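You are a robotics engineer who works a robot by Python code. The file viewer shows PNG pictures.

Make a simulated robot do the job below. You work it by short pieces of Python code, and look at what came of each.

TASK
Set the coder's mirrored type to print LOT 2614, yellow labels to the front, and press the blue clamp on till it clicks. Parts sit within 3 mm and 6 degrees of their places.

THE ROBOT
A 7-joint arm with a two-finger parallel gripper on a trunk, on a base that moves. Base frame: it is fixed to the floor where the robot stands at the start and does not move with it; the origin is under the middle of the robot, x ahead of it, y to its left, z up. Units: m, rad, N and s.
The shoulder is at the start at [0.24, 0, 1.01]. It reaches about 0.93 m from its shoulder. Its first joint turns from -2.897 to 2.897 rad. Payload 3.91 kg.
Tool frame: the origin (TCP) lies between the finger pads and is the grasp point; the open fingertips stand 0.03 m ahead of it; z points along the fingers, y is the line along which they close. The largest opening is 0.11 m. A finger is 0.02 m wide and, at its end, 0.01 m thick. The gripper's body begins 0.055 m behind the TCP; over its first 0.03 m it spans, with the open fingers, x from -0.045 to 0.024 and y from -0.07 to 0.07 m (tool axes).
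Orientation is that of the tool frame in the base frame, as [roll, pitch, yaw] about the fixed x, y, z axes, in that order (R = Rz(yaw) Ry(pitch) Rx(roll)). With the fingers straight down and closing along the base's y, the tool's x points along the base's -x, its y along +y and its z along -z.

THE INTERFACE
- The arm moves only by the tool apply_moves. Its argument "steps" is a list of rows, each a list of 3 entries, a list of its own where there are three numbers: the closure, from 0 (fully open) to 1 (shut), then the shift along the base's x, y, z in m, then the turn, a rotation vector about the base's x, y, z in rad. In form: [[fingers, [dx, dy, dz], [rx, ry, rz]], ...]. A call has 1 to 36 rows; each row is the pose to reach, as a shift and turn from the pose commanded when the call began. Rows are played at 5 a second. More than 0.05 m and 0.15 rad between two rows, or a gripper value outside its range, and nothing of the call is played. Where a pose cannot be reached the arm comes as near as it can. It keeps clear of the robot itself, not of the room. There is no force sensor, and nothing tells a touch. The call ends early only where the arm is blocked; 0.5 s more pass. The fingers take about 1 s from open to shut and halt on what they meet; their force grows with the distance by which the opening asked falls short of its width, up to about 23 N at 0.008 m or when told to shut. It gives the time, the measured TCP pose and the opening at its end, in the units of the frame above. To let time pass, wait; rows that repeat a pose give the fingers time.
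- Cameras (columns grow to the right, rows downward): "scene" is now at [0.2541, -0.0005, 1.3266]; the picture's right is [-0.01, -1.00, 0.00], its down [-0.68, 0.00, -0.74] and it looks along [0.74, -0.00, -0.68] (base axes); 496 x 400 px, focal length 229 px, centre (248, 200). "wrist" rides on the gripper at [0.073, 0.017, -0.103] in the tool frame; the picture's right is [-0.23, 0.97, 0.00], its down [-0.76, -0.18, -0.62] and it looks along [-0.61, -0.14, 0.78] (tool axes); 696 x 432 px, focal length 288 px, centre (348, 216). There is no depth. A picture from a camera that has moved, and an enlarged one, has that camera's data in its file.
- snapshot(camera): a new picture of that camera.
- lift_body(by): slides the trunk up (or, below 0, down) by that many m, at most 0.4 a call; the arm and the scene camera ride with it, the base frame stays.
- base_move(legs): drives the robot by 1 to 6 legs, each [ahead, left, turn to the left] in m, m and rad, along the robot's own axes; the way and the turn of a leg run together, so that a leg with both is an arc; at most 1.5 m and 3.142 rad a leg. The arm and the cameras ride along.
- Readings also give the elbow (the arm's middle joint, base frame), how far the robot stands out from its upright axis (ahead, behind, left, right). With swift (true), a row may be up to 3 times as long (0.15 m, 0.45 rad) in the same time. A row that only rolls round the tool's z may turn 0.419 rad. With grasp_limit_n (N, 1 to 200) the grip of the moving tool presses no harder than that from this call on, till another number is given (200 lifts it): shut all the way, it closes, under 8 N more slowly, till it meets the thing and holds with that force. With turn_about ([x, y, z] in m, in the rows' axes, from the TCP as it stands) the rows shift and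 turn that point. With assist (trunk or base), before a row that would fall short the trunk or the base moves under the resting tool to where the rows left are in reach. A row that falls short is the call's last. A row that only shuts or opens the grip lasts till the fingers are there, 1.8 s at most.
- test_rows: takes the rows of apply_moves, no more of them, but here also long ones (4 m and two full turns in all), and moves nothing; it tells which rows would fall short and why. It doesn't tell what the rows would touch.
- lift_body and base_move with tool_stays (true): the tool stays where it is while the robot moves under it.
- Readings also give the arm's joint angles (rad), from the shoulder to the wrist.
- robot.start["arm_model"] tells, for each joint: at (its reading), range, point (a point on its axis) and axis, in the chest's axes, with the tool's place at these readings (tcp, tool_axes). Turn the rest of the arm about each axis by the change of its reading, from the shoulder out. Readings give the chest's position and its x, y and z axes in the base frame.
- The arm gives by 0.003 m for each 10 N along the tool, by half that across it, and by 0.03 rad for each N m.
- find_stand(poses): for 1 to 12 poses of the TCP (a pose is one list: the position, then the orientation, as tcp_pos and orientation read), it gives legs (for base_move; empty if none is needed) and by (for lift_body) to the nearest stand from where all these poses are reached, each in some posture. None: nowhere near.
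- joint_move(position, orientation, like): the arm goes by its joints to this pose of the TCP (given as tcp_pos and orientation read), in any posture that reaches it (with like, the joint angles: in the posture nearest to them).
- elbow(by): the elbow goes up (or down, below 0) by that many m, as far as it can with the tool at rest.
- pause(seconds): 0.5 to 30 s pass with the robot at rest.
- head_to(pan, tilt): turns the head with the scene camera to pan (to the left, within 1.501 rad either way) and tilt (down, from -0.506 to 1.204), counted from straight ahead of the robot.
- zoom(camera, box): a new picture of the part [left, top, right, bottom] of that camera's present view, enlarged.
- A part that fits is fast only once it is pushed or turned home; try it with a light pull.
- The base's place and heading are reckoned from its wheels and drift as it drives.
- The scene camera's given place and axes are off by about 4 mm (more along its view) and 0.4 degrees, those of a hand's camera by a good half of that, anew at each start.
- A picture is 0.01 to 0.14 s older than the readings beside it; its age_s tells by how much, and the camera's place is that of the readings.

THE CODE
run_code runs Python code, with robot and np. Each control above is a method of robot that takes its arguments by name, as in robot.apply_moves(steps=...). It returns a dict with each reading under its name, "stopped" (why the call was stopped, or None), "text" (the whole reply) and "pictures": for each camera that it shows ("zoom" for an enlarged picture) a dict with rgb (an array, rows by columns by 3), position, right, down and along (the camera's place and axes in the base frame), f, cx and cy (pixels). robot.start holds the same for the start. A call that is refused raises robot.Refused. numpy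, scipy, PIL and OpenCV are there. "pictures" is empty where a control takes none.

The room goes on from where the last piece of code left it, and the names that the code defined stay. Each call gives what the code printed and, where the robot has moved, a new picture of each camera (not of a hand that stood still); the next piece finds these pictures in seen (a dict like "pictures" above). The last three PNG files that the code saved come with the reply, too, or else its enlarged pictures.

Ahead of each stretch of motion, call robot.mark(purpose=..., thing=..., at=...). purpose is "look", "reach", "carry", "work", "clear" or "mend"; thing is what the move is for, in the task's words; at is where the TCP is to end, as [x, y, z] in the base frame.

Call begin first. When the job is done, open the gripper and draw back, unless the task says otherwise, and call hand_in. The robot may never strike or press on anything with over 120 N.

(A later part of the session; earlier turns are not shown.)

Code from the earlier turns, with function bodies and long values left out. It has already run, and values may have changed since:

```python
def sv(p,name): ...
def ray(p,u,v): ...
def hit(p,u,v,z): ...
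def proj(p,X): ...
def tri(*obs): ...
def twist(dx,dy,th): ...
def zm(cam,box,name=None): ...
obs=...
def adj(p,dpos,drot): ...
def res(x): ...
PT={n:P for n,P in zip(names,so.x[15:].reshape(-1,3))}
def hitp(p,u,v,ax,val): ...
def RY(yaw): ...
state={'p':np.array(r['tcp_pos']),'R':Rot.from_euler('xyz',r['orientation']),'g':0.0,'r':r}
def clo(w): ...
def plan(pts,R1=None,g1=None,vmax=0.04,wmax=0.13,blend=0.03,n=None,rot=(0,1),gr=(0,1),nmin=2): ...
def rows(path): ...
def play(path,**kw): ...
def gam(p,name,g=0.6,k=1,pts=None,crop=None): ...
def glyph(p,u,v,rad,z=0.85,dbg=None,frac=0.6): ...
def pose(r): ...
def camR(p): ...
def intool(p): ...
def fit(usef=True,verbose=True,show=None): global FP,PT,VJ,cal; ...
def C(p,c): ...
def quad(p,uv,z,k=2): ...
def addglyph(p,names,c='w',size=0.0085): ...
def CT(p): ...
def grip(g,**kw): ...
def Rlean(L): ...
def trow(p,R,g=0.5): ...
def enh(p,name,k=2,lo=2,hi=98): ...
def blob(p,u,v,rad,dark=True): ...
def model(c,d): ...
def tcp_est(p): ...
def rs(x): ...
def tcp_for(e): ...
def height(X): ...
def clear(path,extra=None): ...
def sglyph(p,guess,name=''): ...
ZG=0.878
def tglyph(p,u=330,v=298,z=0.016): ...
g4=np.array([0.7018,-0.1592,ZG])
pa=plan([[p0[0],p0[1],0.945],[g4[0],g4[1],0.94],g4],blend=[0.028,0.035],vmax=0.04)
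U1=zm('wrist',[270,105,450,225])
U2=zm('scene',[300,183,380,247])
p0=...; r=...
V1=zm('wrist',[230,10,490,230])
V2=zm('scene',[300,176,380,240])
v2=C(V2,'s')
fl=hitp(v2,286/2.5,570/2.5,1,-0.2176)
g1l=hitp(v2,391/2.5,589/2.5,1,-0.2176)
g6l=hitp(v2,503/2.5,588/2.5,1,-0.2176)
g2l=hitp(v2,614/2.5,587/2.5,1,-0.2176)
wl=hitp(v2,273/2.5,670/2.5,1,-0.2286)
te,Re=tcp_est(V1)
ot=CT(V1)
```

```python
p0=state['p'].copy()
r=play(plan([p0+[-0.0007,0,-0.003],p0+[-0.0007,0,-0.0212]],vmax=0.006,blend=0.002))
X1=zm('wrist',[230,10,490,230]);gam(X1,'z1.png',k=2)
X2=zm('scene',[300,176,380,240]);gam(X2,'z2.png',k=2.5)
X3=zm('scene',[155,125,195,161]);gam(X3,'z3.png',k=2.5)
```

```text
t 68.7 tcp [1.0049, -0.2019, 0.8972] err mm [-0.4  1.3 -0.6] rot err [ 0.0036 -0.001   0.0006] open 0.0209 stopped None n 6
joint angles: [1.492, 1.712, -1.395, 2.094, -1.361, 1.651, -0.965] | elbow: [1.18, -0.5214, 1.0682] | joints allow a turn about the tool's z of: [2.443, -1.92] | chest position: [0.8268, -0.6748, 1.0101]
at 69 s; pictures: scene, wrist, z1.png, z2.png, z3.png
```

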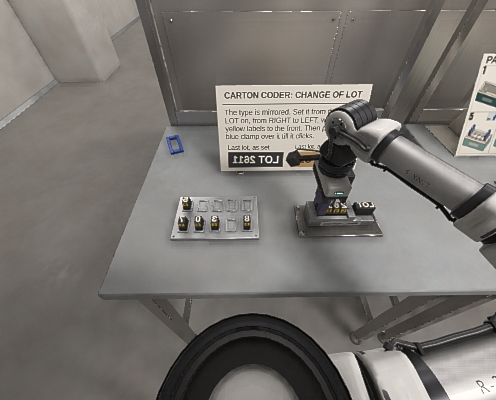

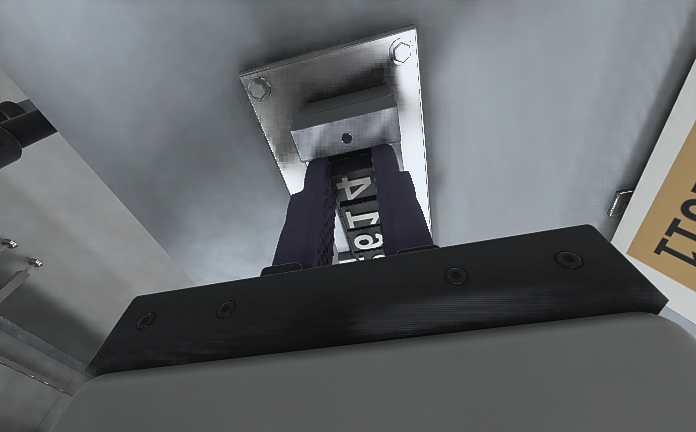

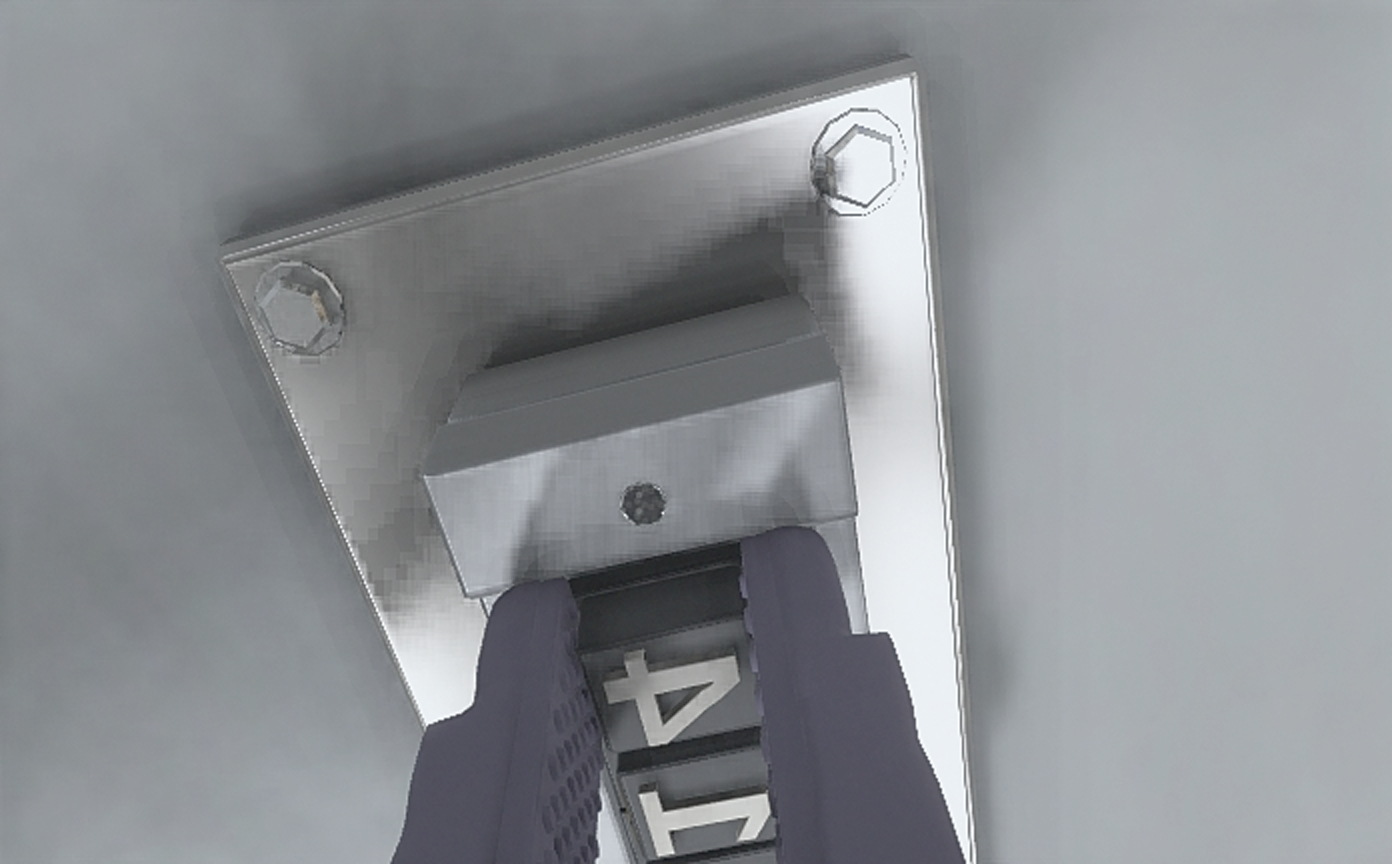

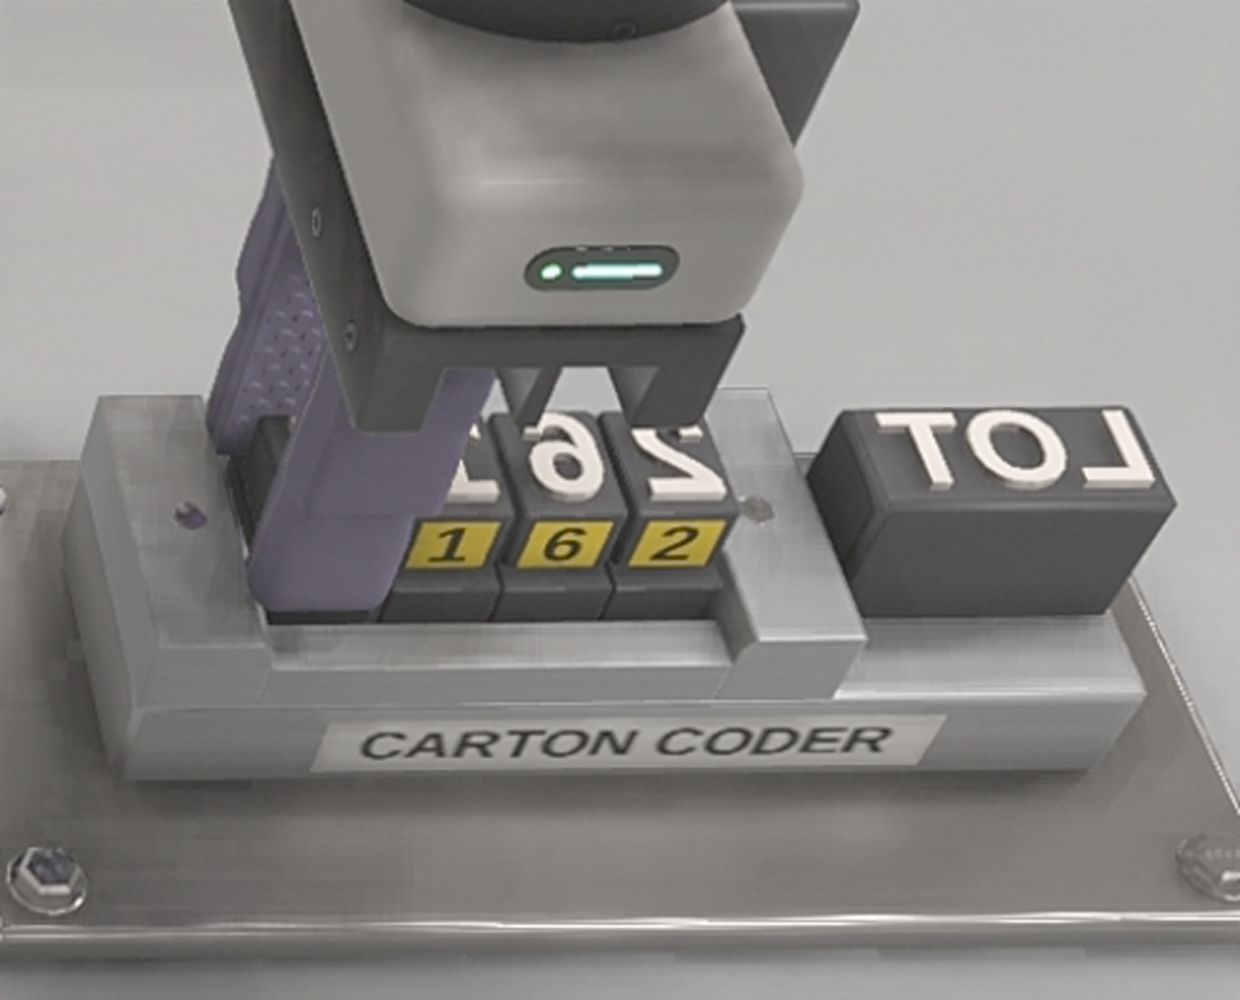

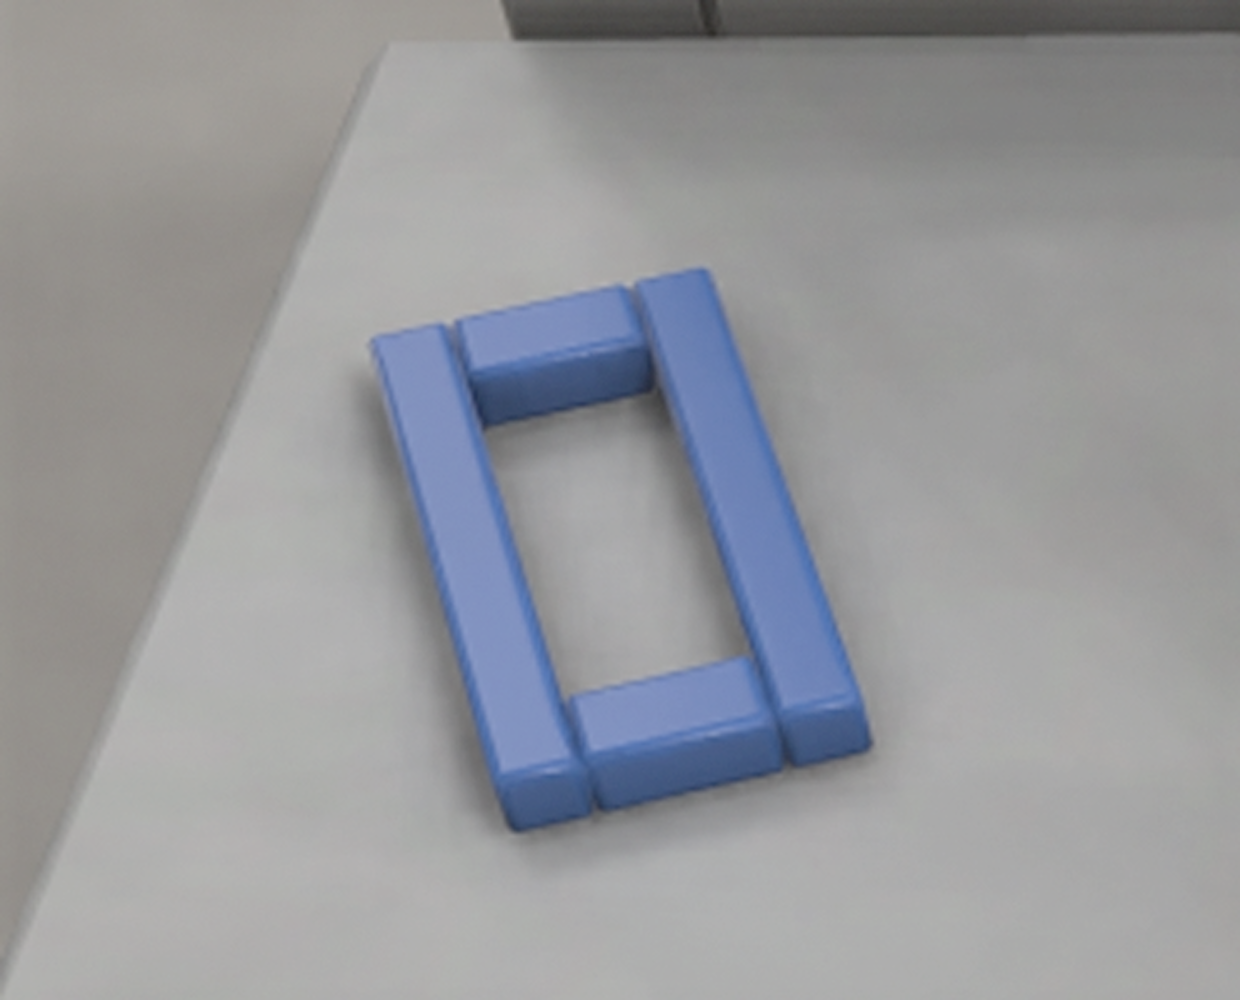

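```python
x3=C(X3,'s')
a=hit(x3,514/2.5,833/2.5,0.8205);top=hitp(x3,500/2.5,776/2.5,1,a[1]);print('corner',a,top)
a=hit(x3,874/2.5,749/2.5,0.8205);top=hitp(x3,862/2.5,696/2.5,1,a[1]);print('corner',a,top)
zc=0.8315
cc=quad(x3,[(368,340),(710,266),(862,696),(498,777)],zc,k=2.5)
quad(x3,[(466,372),(645,337),(754,656),(571,697)],zc,k=2.5)
sa=C(seen['scene'],'s')
for uv in [(99,293),(200,293),(310,292),(490,290)]: print(hit(sa,*uv,0.8205))
print('leg foot',hit(sa,190,343,0.0))
for uv in [(390,43),(1200,35),(5,990)]: print('table',hit(x3,uv[0]/2.5,uv[1]/2.5,0.8205))
print('card',hit(sa,221,171,0.83),hit(sa,356,170,0.83))
```

```text
corner [0.5658 0.0802 0.8205] [0.5664 0.0802 0.8293]
corner [0.6079 0.0964 0.8205] [0.6082 0.0964 0.8287]
centre [0.57   0.1322 0.8315] sides mm [45.3, 101.9, 44.8, 101.1] angles [21.3, 21.0, 20.2, 21.3]
centre [0.57   0.1322 0.8315] sides mm [23.4, 75.2, 22.8, 75.9] angles [19.0, 21.2, 20.6, 21.6]
[ 0.5091 -0.3867  0.8205]
[ 0.7237 -0.3899  0.8205]
[ 0.9571 -0.3913  0.8205]
[ 1.3406 -0.3928  0.8205]
leg foot [ 0.5365 -0.3491  0.    ]
table [0.5106 0.2621 0.8205]
table [0.6266 0.2619 0.8205]
table [0.5102 0.0508 0.8205]
card [ 0.7453 -0.016   0.83  ] [ 1.1723 -0.0189  0.83  ]
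at 69 s; pictures: none, as the robot has not moved
```

```python
p0=state['p'].copy()
robot.mark(purpose='clear',thing='type 4',at=[float(p0[0])-0.01,float(p0[1]),0.955])
r=grip(clo(0.036))
r=play(plan([[p0[0],p0[1],0.935],[p0[0]-0.01,p0[1],0.955]],g1=clo(0.068),gr=(0.4,1),vmax=0.022,blend=0.015))
Y1=zm('scene',[305,186,380,246]);gam(Y1,'z1.png',k=2.5)
Y2=zm('wrist',[260,80,460,230]);gam(Y2,'z2.png',k=2)
for n,x in zip('2614',[1.063,1.046,1.028,1.008]): sglyph(Y1,[x,-0.2025,0.8815],n)
```

```text
t 69.4 tcp [1.0049, -0.202, 0.8972] err mm [-0.4  1.2 -0.6] rot err [ 0.0016 -0.001   0.0006] open 0.0363 stopped None n 1
joint angles: [1.492, 1.714, -1.395, 2.094, -1.36, 1.651, -0.965] | elbow: [1.18, -0.5214, 1.0682] | joints allow a turn about the tool's z of: [2.443, -1.92] | chest position: [0.8268, -0.6747, 1.0101]
t 70.6 tcp [0.9954, -0.2026, 0.9565] err mm [0.1 0.6 1.5] rot err [ 0.0036 -0.001  -0.0016] open 0.0679 stopped None n 4
joint angles: [1.471, 1.787, -1.283, 2.053, -1.246, 1.717, -0.951] | elbow: [1.1758, -0.5111, 1.1] | joints allow a turn about the tool's z of: [1.396, -2.094] | chest position: [0.8267, -0.6747, 1.0101]
2 (array([254.8531, 127.5412]), np.float64(105.66361574619158)) [ 1.0634 -0.2038  0.8815]
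6 (array([208.0621, 127.3226]), np.float64(114.0551350547394)) [ 1.0461 -0.2034  0.8815]
1 None None
4 None None
at 71 s; pictures: scene, wrist, z1.png, z2.png
```

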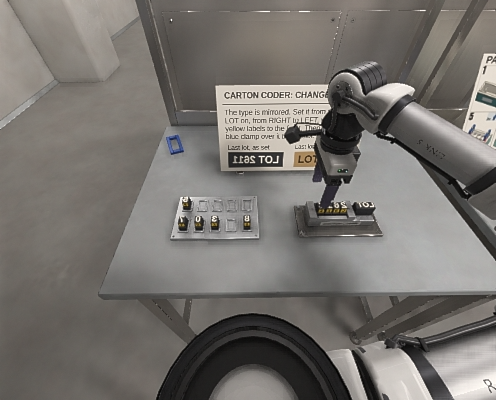

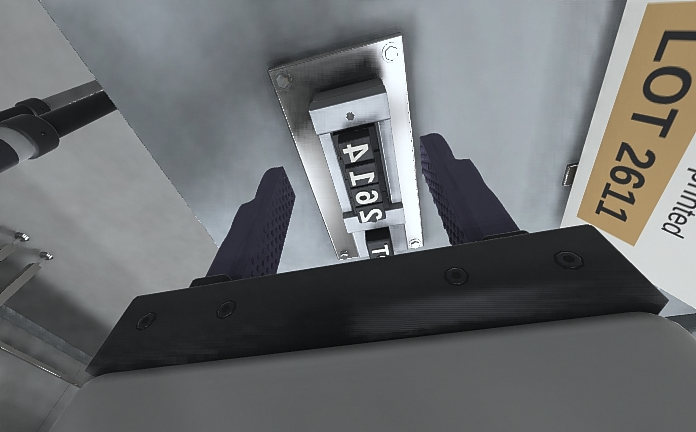

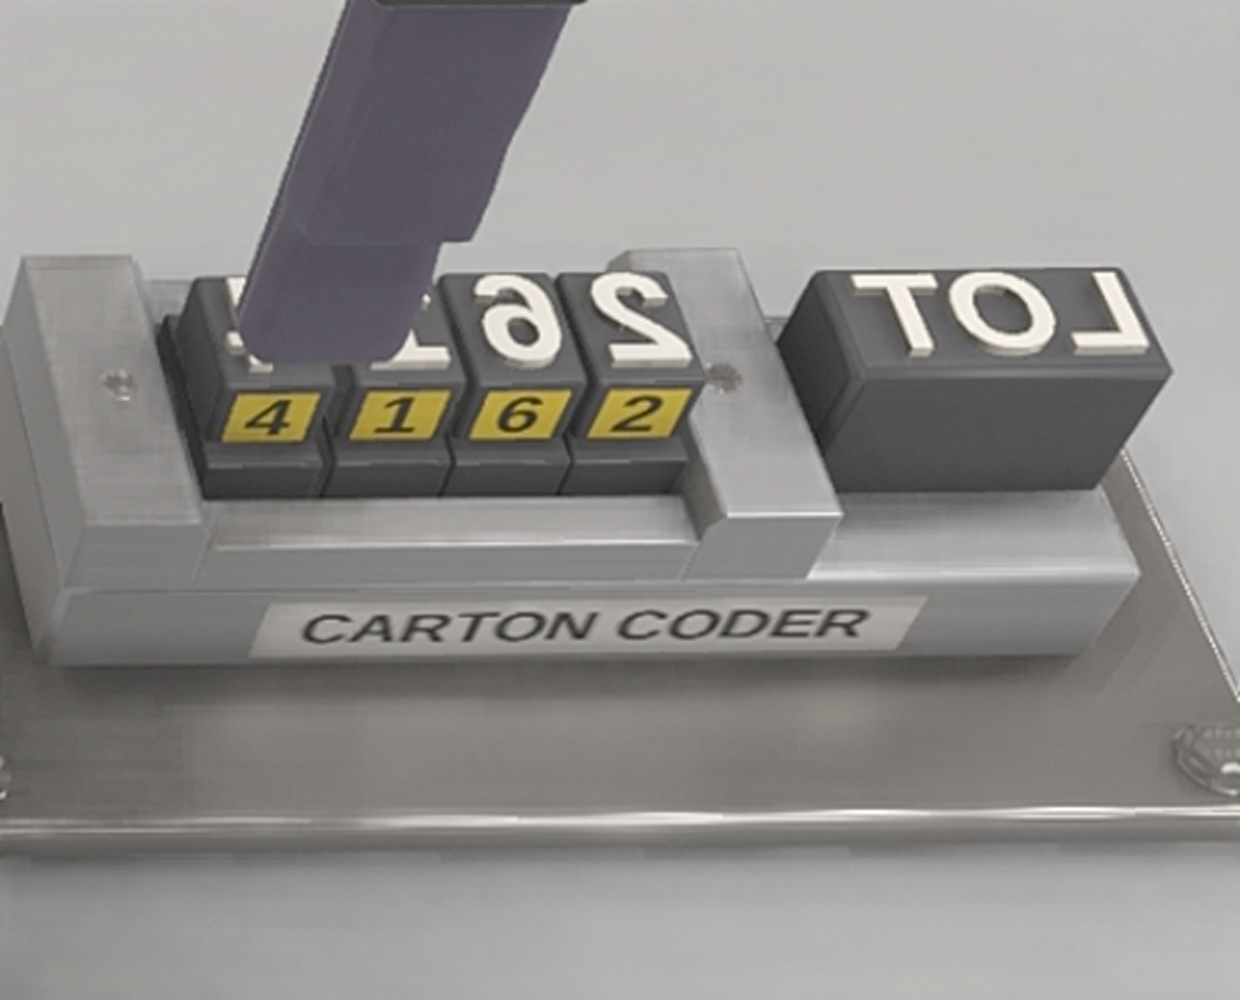

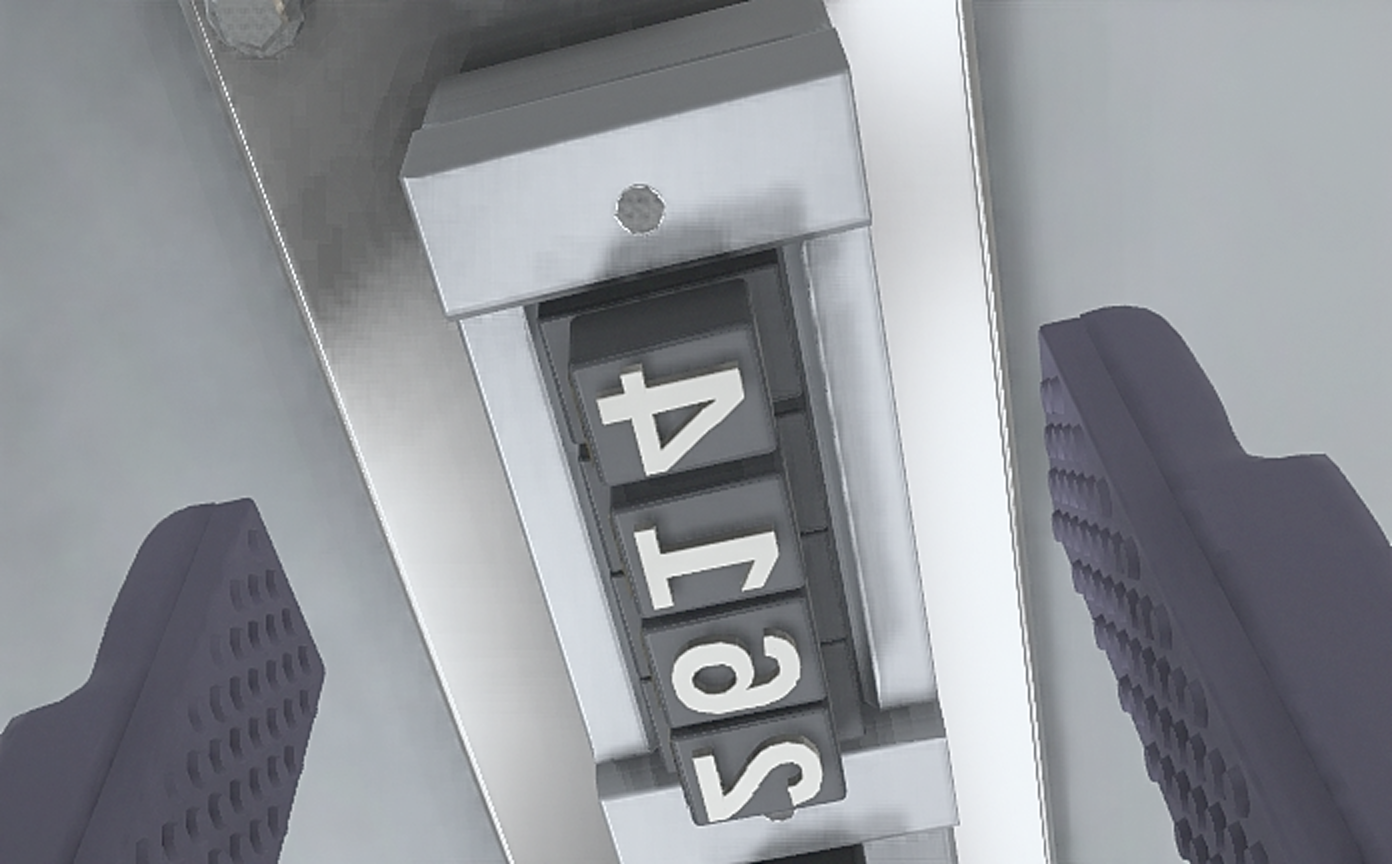

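```python
for n,(u,v) in {'LFL':(402,179),'LBL':(849,70),'LFR':(447,319),'LBR':(870,221),'hL':(640,209),'RFL':(601,800),'RBL':(947,738),'RBR':(959,823)}.items(): obs[n].append((Y2,'w',1,u/2,v/2))
so=fit(True,show=['hL','hR','LFR','LBR','RFL','RBL','LBL','LFL'])
y2=C(Y2,'w');h=quad(y2,[(571,366),(752,323),(846,799),(692,826)],0.8797)
HEADS=h
robot.mark(purpose='reach',thing='the blue clamp',at=[0.570,0.132,0.852])
pb=state['p'].copy();rb=state['r']
r=robot.base_move(legs=[[0.04,0.22,0.0]]);print(r['text'],r['stopped'])
```

```text
cal [-0.0031 -0.0022  0.0047 -0.0065 -0.0066 -0.0013 -0.0029 -0.0005  0.0012
 -0.0009 -0.0008  0.0021  0.0092 -0.0029 -0.0238 -0.0004  0.0009 -0.0005] maxres 2.033326044773934 cost 33.83116647452513
hL [ 0.9893 -0.2026  0.8657] sd [0.4971 0.3882 0.7103]
hR [ 1.0816 -0.2026  0.8659] sd [0.7056 0.4792 0.8116]
LFR [ 0.9966 -0.2285  0.8653] sd [0.5102 0.4059 0.7983]
LBR [ 0.9968 -0.1768  0.8656] sd [0.5391 0.4275 0.9328]
RFL [ 1.0741 -0.2287  0.8654] sd [0.6529 0.4573 0.7979]
RBL [ 1.0745 -0.177   0.8655] sd [0.6905 0.477  0.8126]
LBL [ 0.9794 -0.1768  0.8656] sd [0.5042 0.4129 0.7078]
LFL [ 0.9794 -0.2285  0.8656] sd [0.4845 0.4042 0.7121]
centre [ 1.0351 -0.2032  0.8797] sides mm [21.0, 70.8, 21.7, 70.3] angles [0.6, -0.1, -0.6, -0.7]
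clock: 73.0
tcp_pos: [0.7744, -0.1594, 0.9559]
orientation: [3.138, 0.001, 3.14]
opening: 0.0679
joint angles: [1.471, 1.787, -1.285, 2.053, -1.246, 1.717, -0.951]
elbow: [0.9495, -0.4675, 1.0965]
trunk travel left (down, up): [-0.525, 0.158]
robot x, y, heading: [0.5993, -0.7699, 1.555]
stands out: [0.67, 0.34, 0.34, 0.417]
chest position: [0.6032, -0.6284, 1.0097]
chest axes: [[0.0183, 0.9998, 0.0], [-0.9998, 0.0183, 0.0003], [0.0003, 0.0, 1.0]]
head pan, tilt: [-0.002, 0.85] None
at 73 s; pictures: scene, wrist
```

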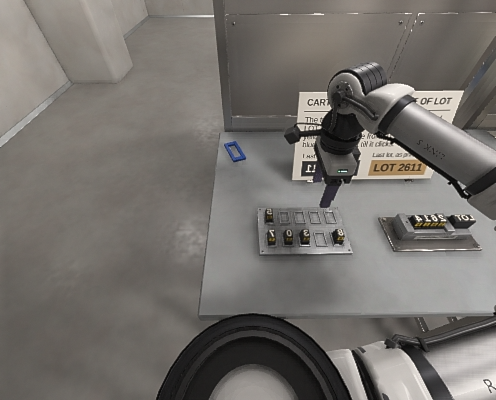

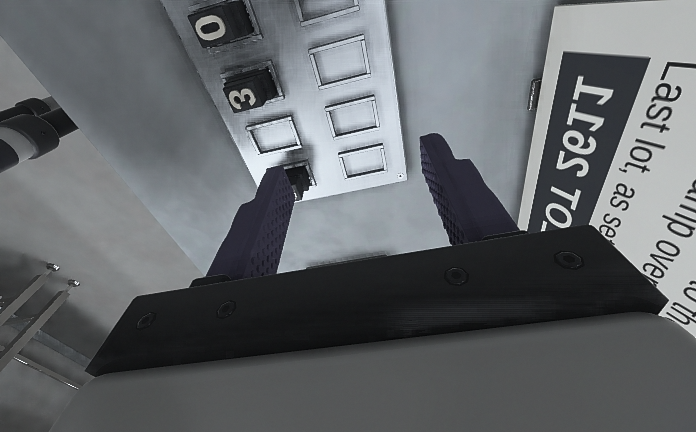

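```python
rbase=r
Z1=zm('scene',[250,198,360,266]);Z2=zm('scene',[385,200,485,260]);Z3=zm('scene',[215,133,255,169])
gam(Z1,'z1.png',k=2.5,pts=proj(C(Z1,'s'),[PT[n] for n in ['tFL','tBL','tBR','tFR']]))
gam(Z2,'z2.png',k=2.5,pts=proj(C(Z2,'s'),[PT[n] for n in ['hL','hR','LFL','LBL','RFL','RBR','LFR']]))
gam(Z3,'z3.png',k=2.5)
Z4=zm('wrist',[170,0,430,200])
for n in ['0','3']:
    q=C(Z4,'w');u,v=proj(q,PT[n]);o=glyph(Z4,u,v,38,z=PT[n][2]);print(n,o,hit(q,*o[0],PT[n][2])-PT[n] if o else None)
for n in ['0','3','8']:
    q=C(Z1,'s');u,v=proj(q,PT[n]);o=glyph(Z1,u,v,16,z=PT[n][2]);print(n,o,hit(q,*o[0],PT[n][2])-PT[n] if o else None)
print(tcp_est(Z4))
```

```text
0 (array([153.9944,  60.7482]), np.float64(110.31008383964894)) [-0.0044 -0.0011  0.    ]
3 (array([221.6125, 211.0738]), np.float64(101.30287898465656)) [-0.0042 -0.001   0.    ]
0 (array([176.3349, 204.3972]), np.float64(114.03301405868785)) [-0.0035  0.0002 -0.    ]
3 (array([252.2383, 203.3258]), np.float64(97.14741975001817)) [-0.0034  0.0004  0.    ]
8 (array([408.098, 201.336]), np.float64(121.27632298361162)) [-0.0035  0.0002  0.    ]
(array([ 0.7732, -0.16  ,  0.9557]), Rotation.from_matrix(array([[-1.    ,  0.0037,  0.0003],
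                            [ 0.0037,  1.    ,  0.0007],
                            [-0.0003,  0.0007, -1.    ]])))
at 73 s; pictures: z1.png, z2.png, z3.png
```

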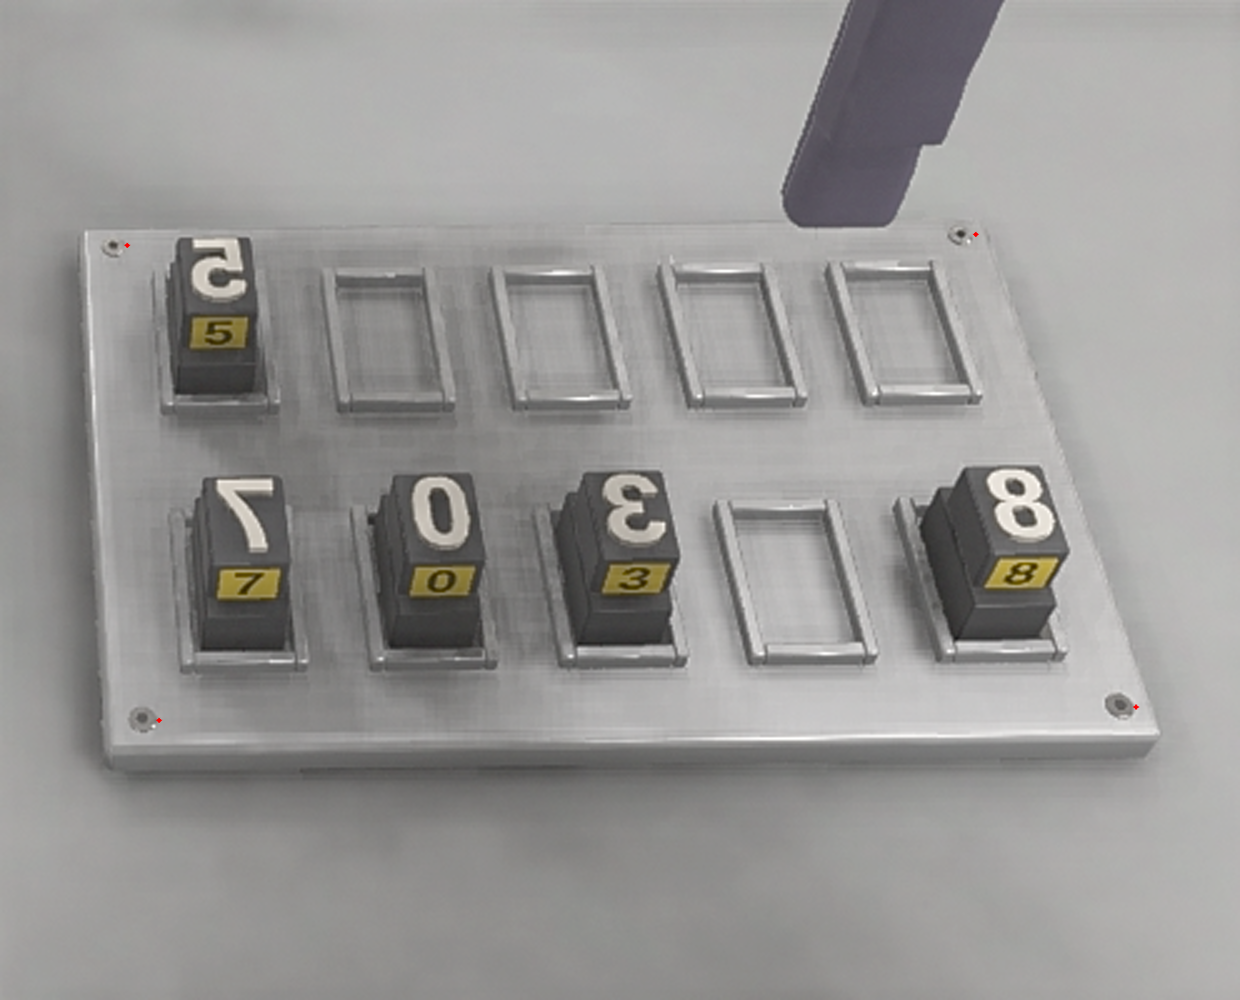

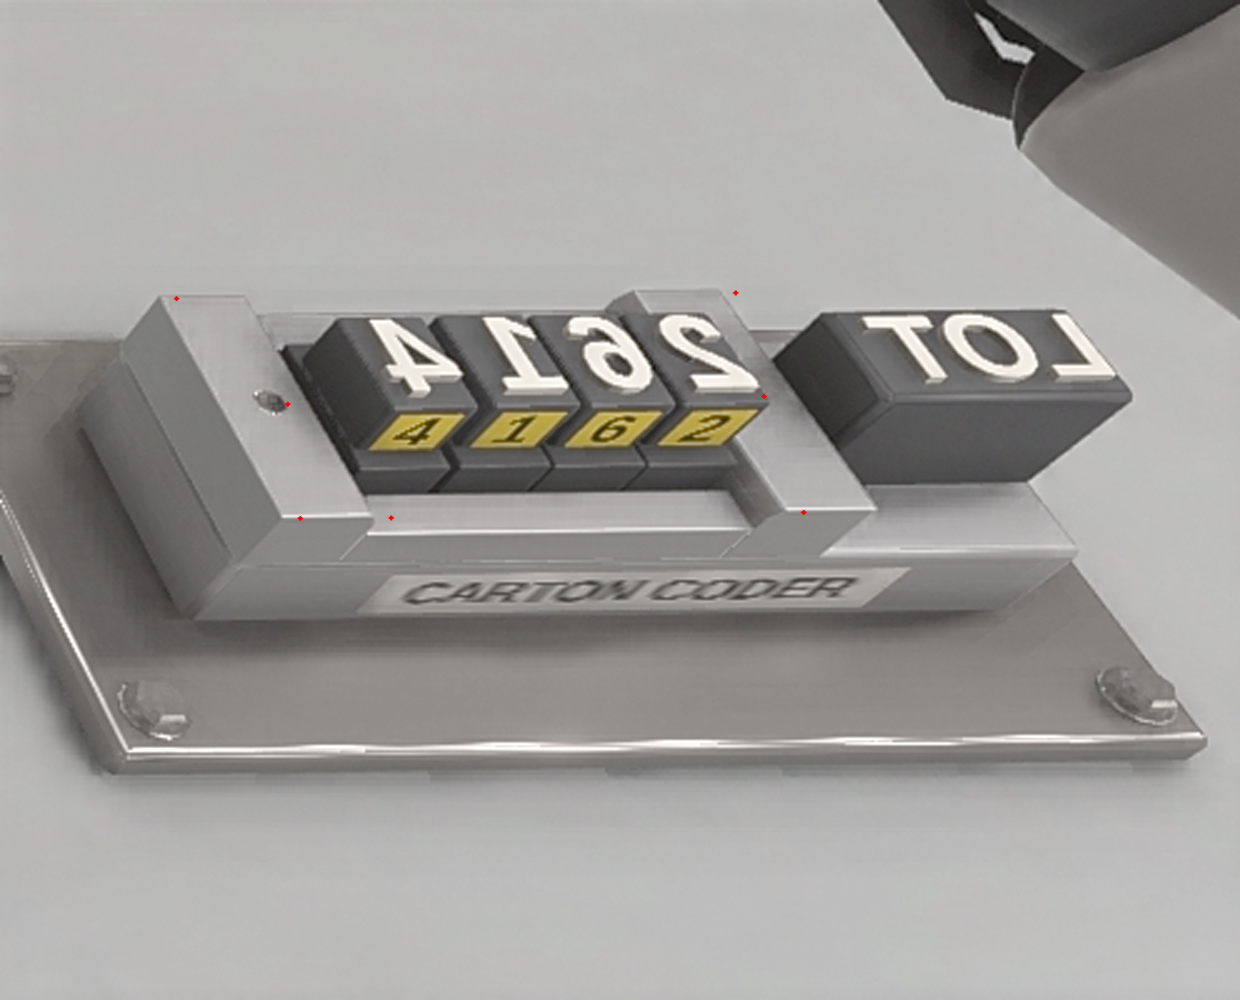

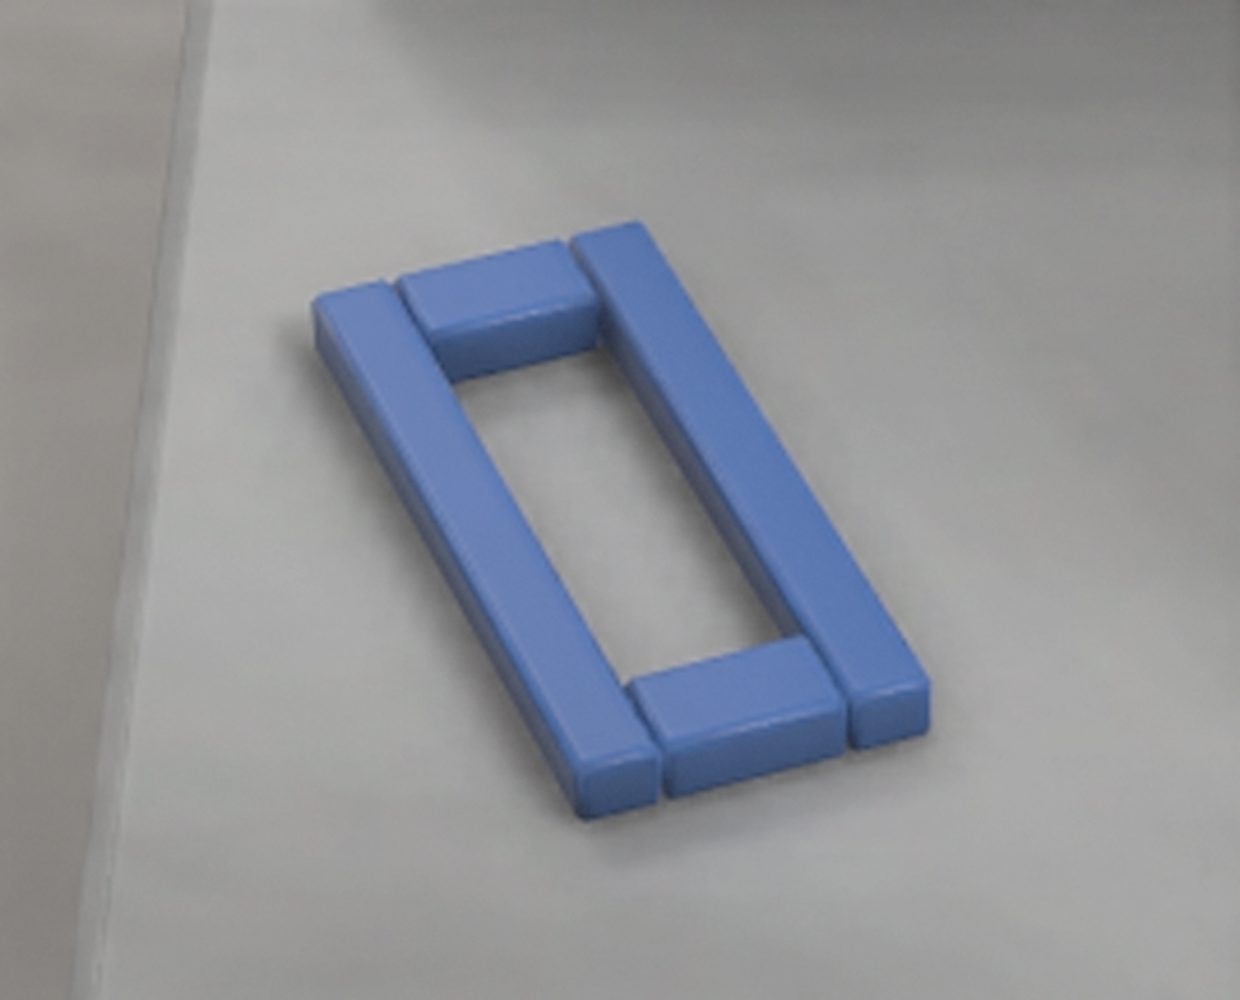

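```python
SH=np.array([-0.0035,0.0003,0])
state.update(p=np.array([0.7738,-0.1588,0.9555]),R=RY(np.pi-0.002),r=rbase)
z3=C(Z3,'s')
a=hit(z3,581/2.5,823/2.5,0.8205);print(a,hitp(z3,576/2.5,765/2.5,1,a[1]))
zc=0.8300
cc=quad(z3,[(311,298),(640,218),(932,680),(576,765)],zc,k=2.5)
quad(x3,[(368,340),(710,266),(862,696),(498,777)],zc,k=2.5)
Rc=RY(np.radians(111))
hovc=np.array([cc[0],cc[1],0.888])
pa=plan([[0.615,-0.10,0.95],[cc[0],cc[1],0.925],hovc],Rc,None,blend=[0.10,0.03],vmax=0.04,rot=(0.05,0.85))
print(len(pa));print(np.array([x[1] for x in pa]))
print(robot.test_rows(steps=rows(pa)+[trow([cc[0],cc[1],0.8515],Rc,0.4)])['text'])
```

```text
[0.5617 0.0803 0.8205] [0.5616 0.0803 0.8294]
centre [0.5644 0.1346 0.83  ] sides mm [45.2, 102.9, 45.1, 101.2] angles [21.7, 21.2, 19.6, 21.2]
centre [0.5693 0.1343 0.83  ] sides mm [45.5, 102.2, 45.0, 101.4] angles [21.3, 21.0, 20.2, 21.3]
16
[[ 0.7694 -0.1572  0.9553]
 [ 0.7568 -0.1525  0.9549]
 [ 0.7373 -0.1453  0.9542]
 [ 0.7121 -0.1359  0.9534]
 [ 0.6829 -0.1232  0.9521]
 [ 0.6532 -0.1037  0.9502]
 [ 0.6268 -0.0765  0.9474]
 [ 0.607  -0.0429  0.9439]
 [ 0.5947 -0.0058  0.94  ]
 [ 0.5867  0.0312  0.936 ]
 [ 0.5792  0.0658  0.9323]
 [ 0.5726  0.0969  0.929 ]
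 [ 0.5671  0.1222  0.9227]
 [ 0.5647  0.1334  0.906 ]
 [ 0.5644  0.1346  0.8927]
 [ 0.5644  0.1346  0.888 ]]
every row is in reach
at 73 s; pictures: scene, wrist
```

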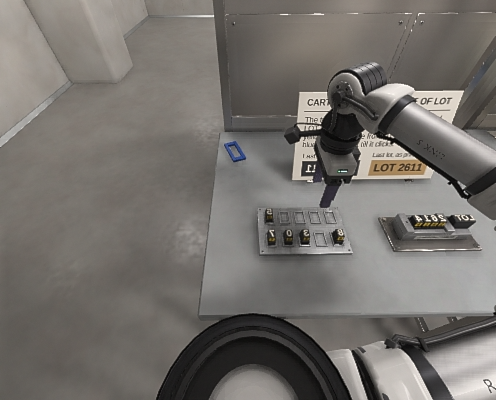

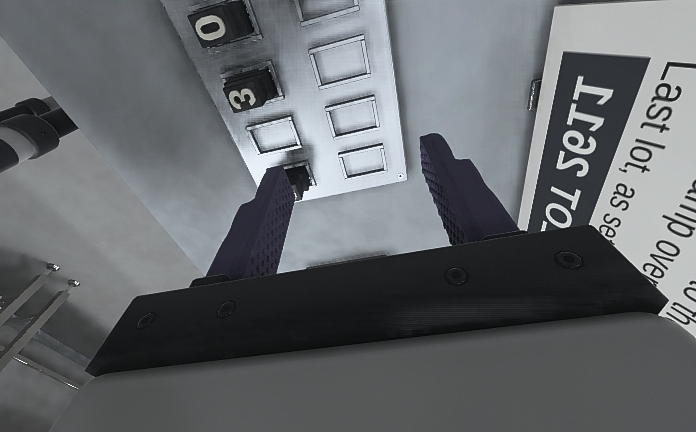

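```python
robot.mark(purpose='reach',thing='the blue clamp',at=[float(cc[0]),float(cc[1]),0.852])
r=play(pa)
AA=zm('wrist',[220,10,500,230]);gam(AA,'z1.png',k=2)
AB=zm('scene',[205,115,265,170]);gam(AB,'z2.png',k=2.5)
```

```text
t 76.7 tcp [0.565, 0.1348, 0.8879] err mm [ 0.5946  0.1627 -0.1   ] rot err [ 0.0015 -0.0011 -0.0003] open 0.0679 stopped None n 16
joint angles: [0.398, 1.798, -1.738, 0.962, -1.292, 1.567, 0.159] | elbow: [0.7144, -0.1924, 1.0834] | joints allow a turn about the tool's z of: [2.967, -3.142] | chest position: [0.6035, -0.6298, 1.0093]
at 77 s; pictures: scene, wrist, z1.png, z2.png
```

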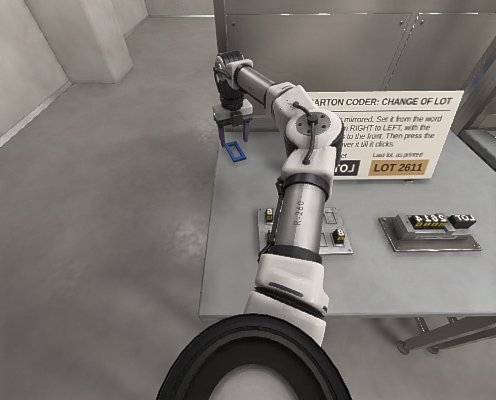

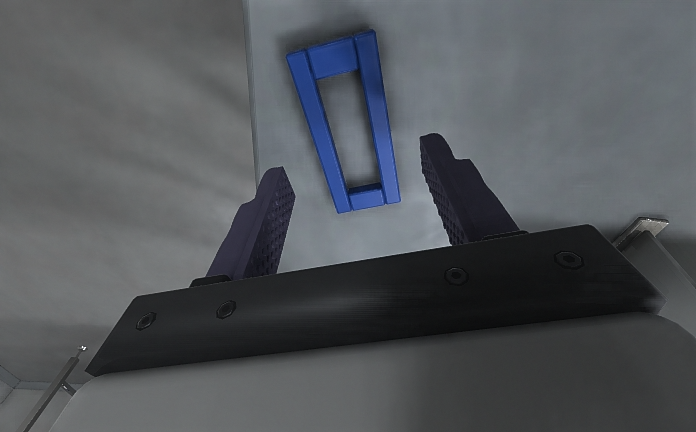

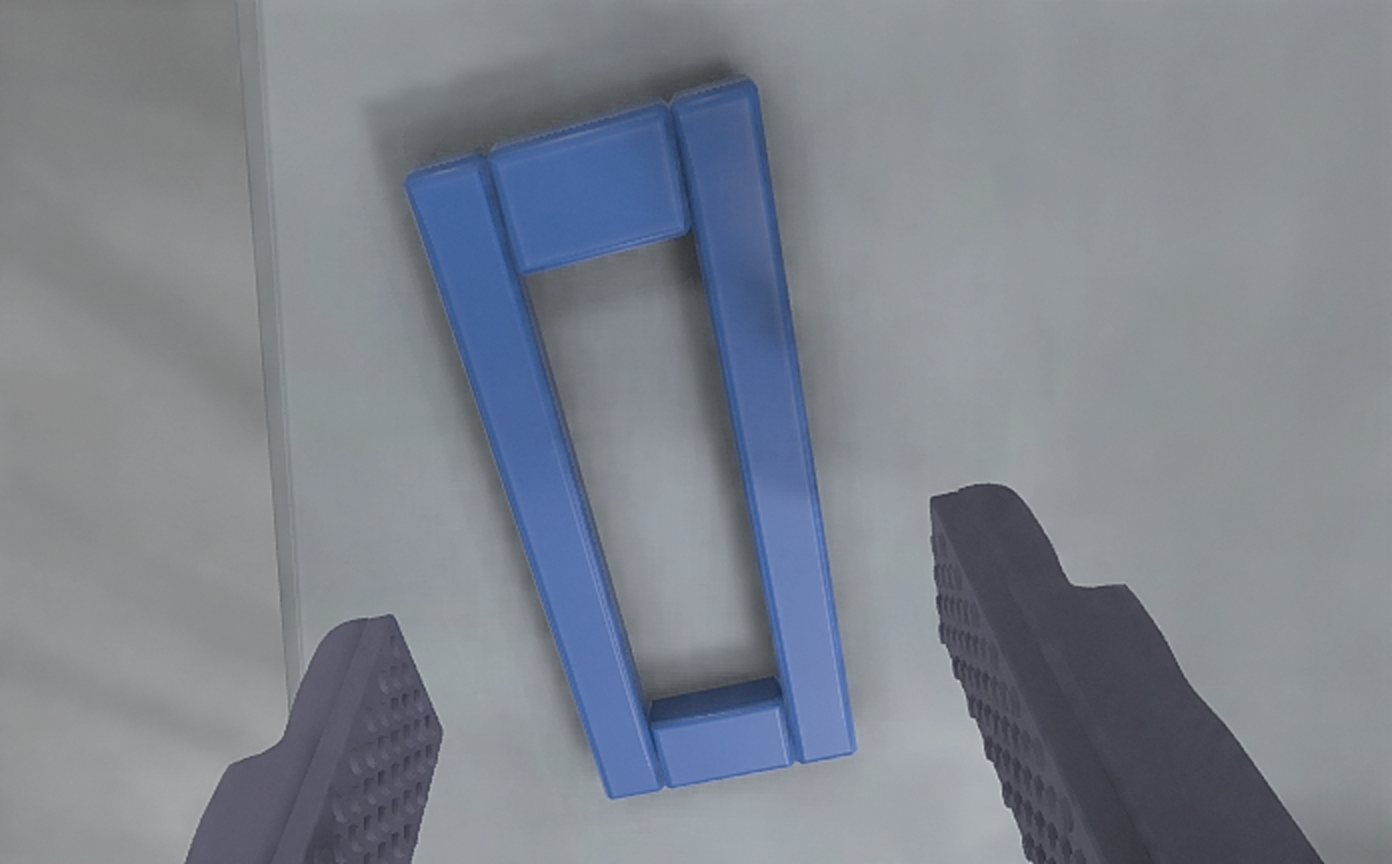

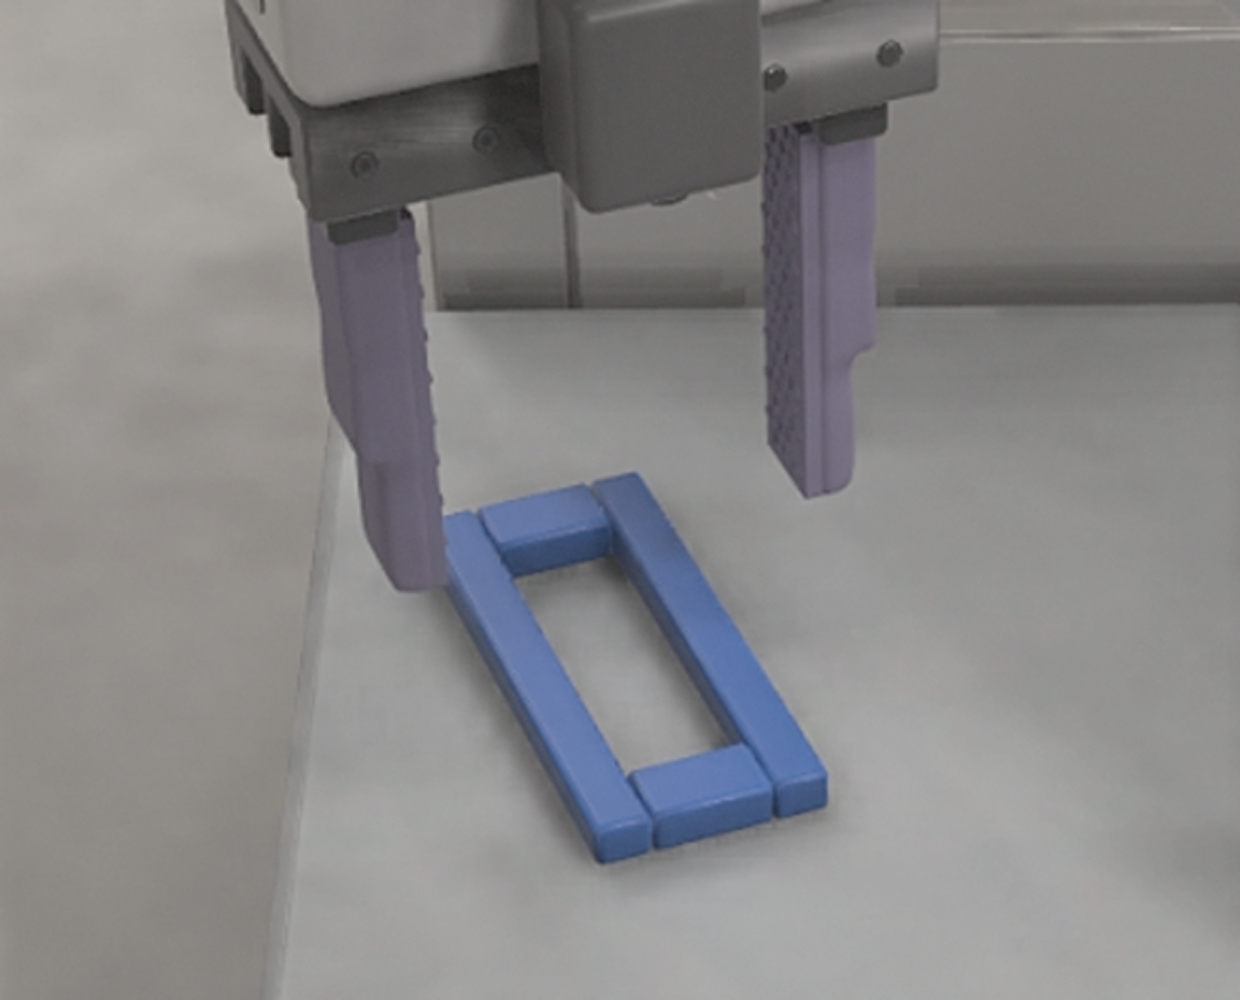

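```python
aa=C(AA,'w');z3=C(Z3,'s')
wq=[(402,181),(757,79),(858,753),(609,800)];sq=[(311,298),(640,218),(932,680),(576,765)]
for w,s_ in zip(wq,sq): print(tri((aa,w[0]/2,w[1]/2),(z3,s_[0]/2.5,s_[1]/2.5)))
at=CT(AA)
for zz in [0.056,0.058,0.060]:
    quad(at,wq,zz)
quad(at,[(524,274),(692,232),(783,698),(652,725)],0.058)
a=hit(at,652/2,725/2,0.058);print(hitp(at,650/2,701/2,0,a[0]))
print(tcp_est(AA)[0],tcp_est(AA)[1].as_euler('xyz',degrees=True))
```

```text
(array([0.5249, 0.1776, 0.8273]), [0.0004, 0.0004])
(array([0.5675, 0.1945, 0.8274]), [0.0008, 0.0008])
(array([0.6048, 0.0977, 0.8277]), [0.0007, 0.0007])
(array([0.5622, 0.0817, 0.8282]), [0.0007, 0.0007])
centre [0.0035 0.001  0.056 ] sides mm [44.6, 100.8, 44.3, 100.4] angles [-0.6, -0.1, -0.1, -0.3]
centre [0.0027 0.0009 0.058 ] sides mm [45.2, 102.1, 44.9, 101.7] angles [-0.6, -0.1, -0.1, -0.3]
centre [0.0018 0.0007 0.06  ] sides mm [45.8, 103.4, 45.5, 103.0] angles [-0.6, -0.1, -0.1, -0.3]
centre [0.0027 0.0011 0.058 ] sides mm [22.5, 73.3, 22.7, 73.7] angles [0.4, -0.2, -0.7, -0.0]
[-0.0342 -0.0105  0.0656]
[0.5655 0.1361 0.8885] [179.9637  -0.1012 110.9865]
at 77 s; pictures: none, as the robot has not moved
```

```python
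p0=state['p'].copy()
gc=np.array([p0[0],p0[1]+0.0019,0.8509])
r=play(plan([[gc[0],gc[1],0.872],gc],g1=clo(0.056),vmax=0.012,blend=0.008,gr=(0,0.5)))
r=grip(1.0)
AC=zm('wrist',[220,10,500,260]);gam(AC,'z1.png',k=2)
robot.mark(purpose='carry',thing='the blue clamp',at=[1.032,-0.2025,0.897])
if 0.04<r['opening']<0.048:
    r=play(plan([state['p']+[0,0,0.02]],vmax=0.012))
AD=zm('wrist',[220,10,500,260]);gam(AD,'z2.png',k=2)
AE=zm('scene',[205,120,265,170]);gam(AE,'z3.png',k=2.5)
```

```text
t 78.0 tcp [0.5633, 0.1364, 0.8501] err mm [-1.1054 -0.1373 -0.8   ] rot err [ 0.0015 -0.0011 -0.0003] open 0.0564 stopped None n 5
joint angles: [0.4, 1.751, -1.761, 0.979, -1.318, 1.517, 0.171] | elbow: [0.7186, -0.1897, 1.0684] | joints allow a turn about the tool's z of: [2.967, -3.142] | chest position: [0.6035, -0.6298, 1.0093]
t 79.4 tcp [0.5634, 0.1364, 0.8502] err mm [-1.0054 -0.1373 -0.7   ] rot err [ 0.0015 -0.0011 -0.0003] open 0.045 stopped None n 1
joint angles: [0.4, 1.751, -1.761, 0.979, -1.316, 1.515, 0.171] | elbow: [0.7186, -0.1897, 1.0684] | joints allow a turn about the tool's z of: [2.967, -3.142] | chest position: [0.6035, -0.6298, 1.0093]
t 80.2 tcp [0.5636, 0.1361, 0.8715] err mm [-0.8054 -0.4373  0.6   ] rot err [ 0.0007  0.0009 -0.0003] open 0.045 stopped None n 2
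joint angles: [0.398, 1.775, -1.749, 0.969, -1.304, 1.543, 0.164] | elbow: [0.7118, -0.1918, 1.0744] | joints allow a turn about the tool's z of: [2.967, -3.142] | chest position: [0.6035, -0.6299, 1.0093]
at 80 s; pictures: scene, wrist, z1.png, z2.png, z3.png
```

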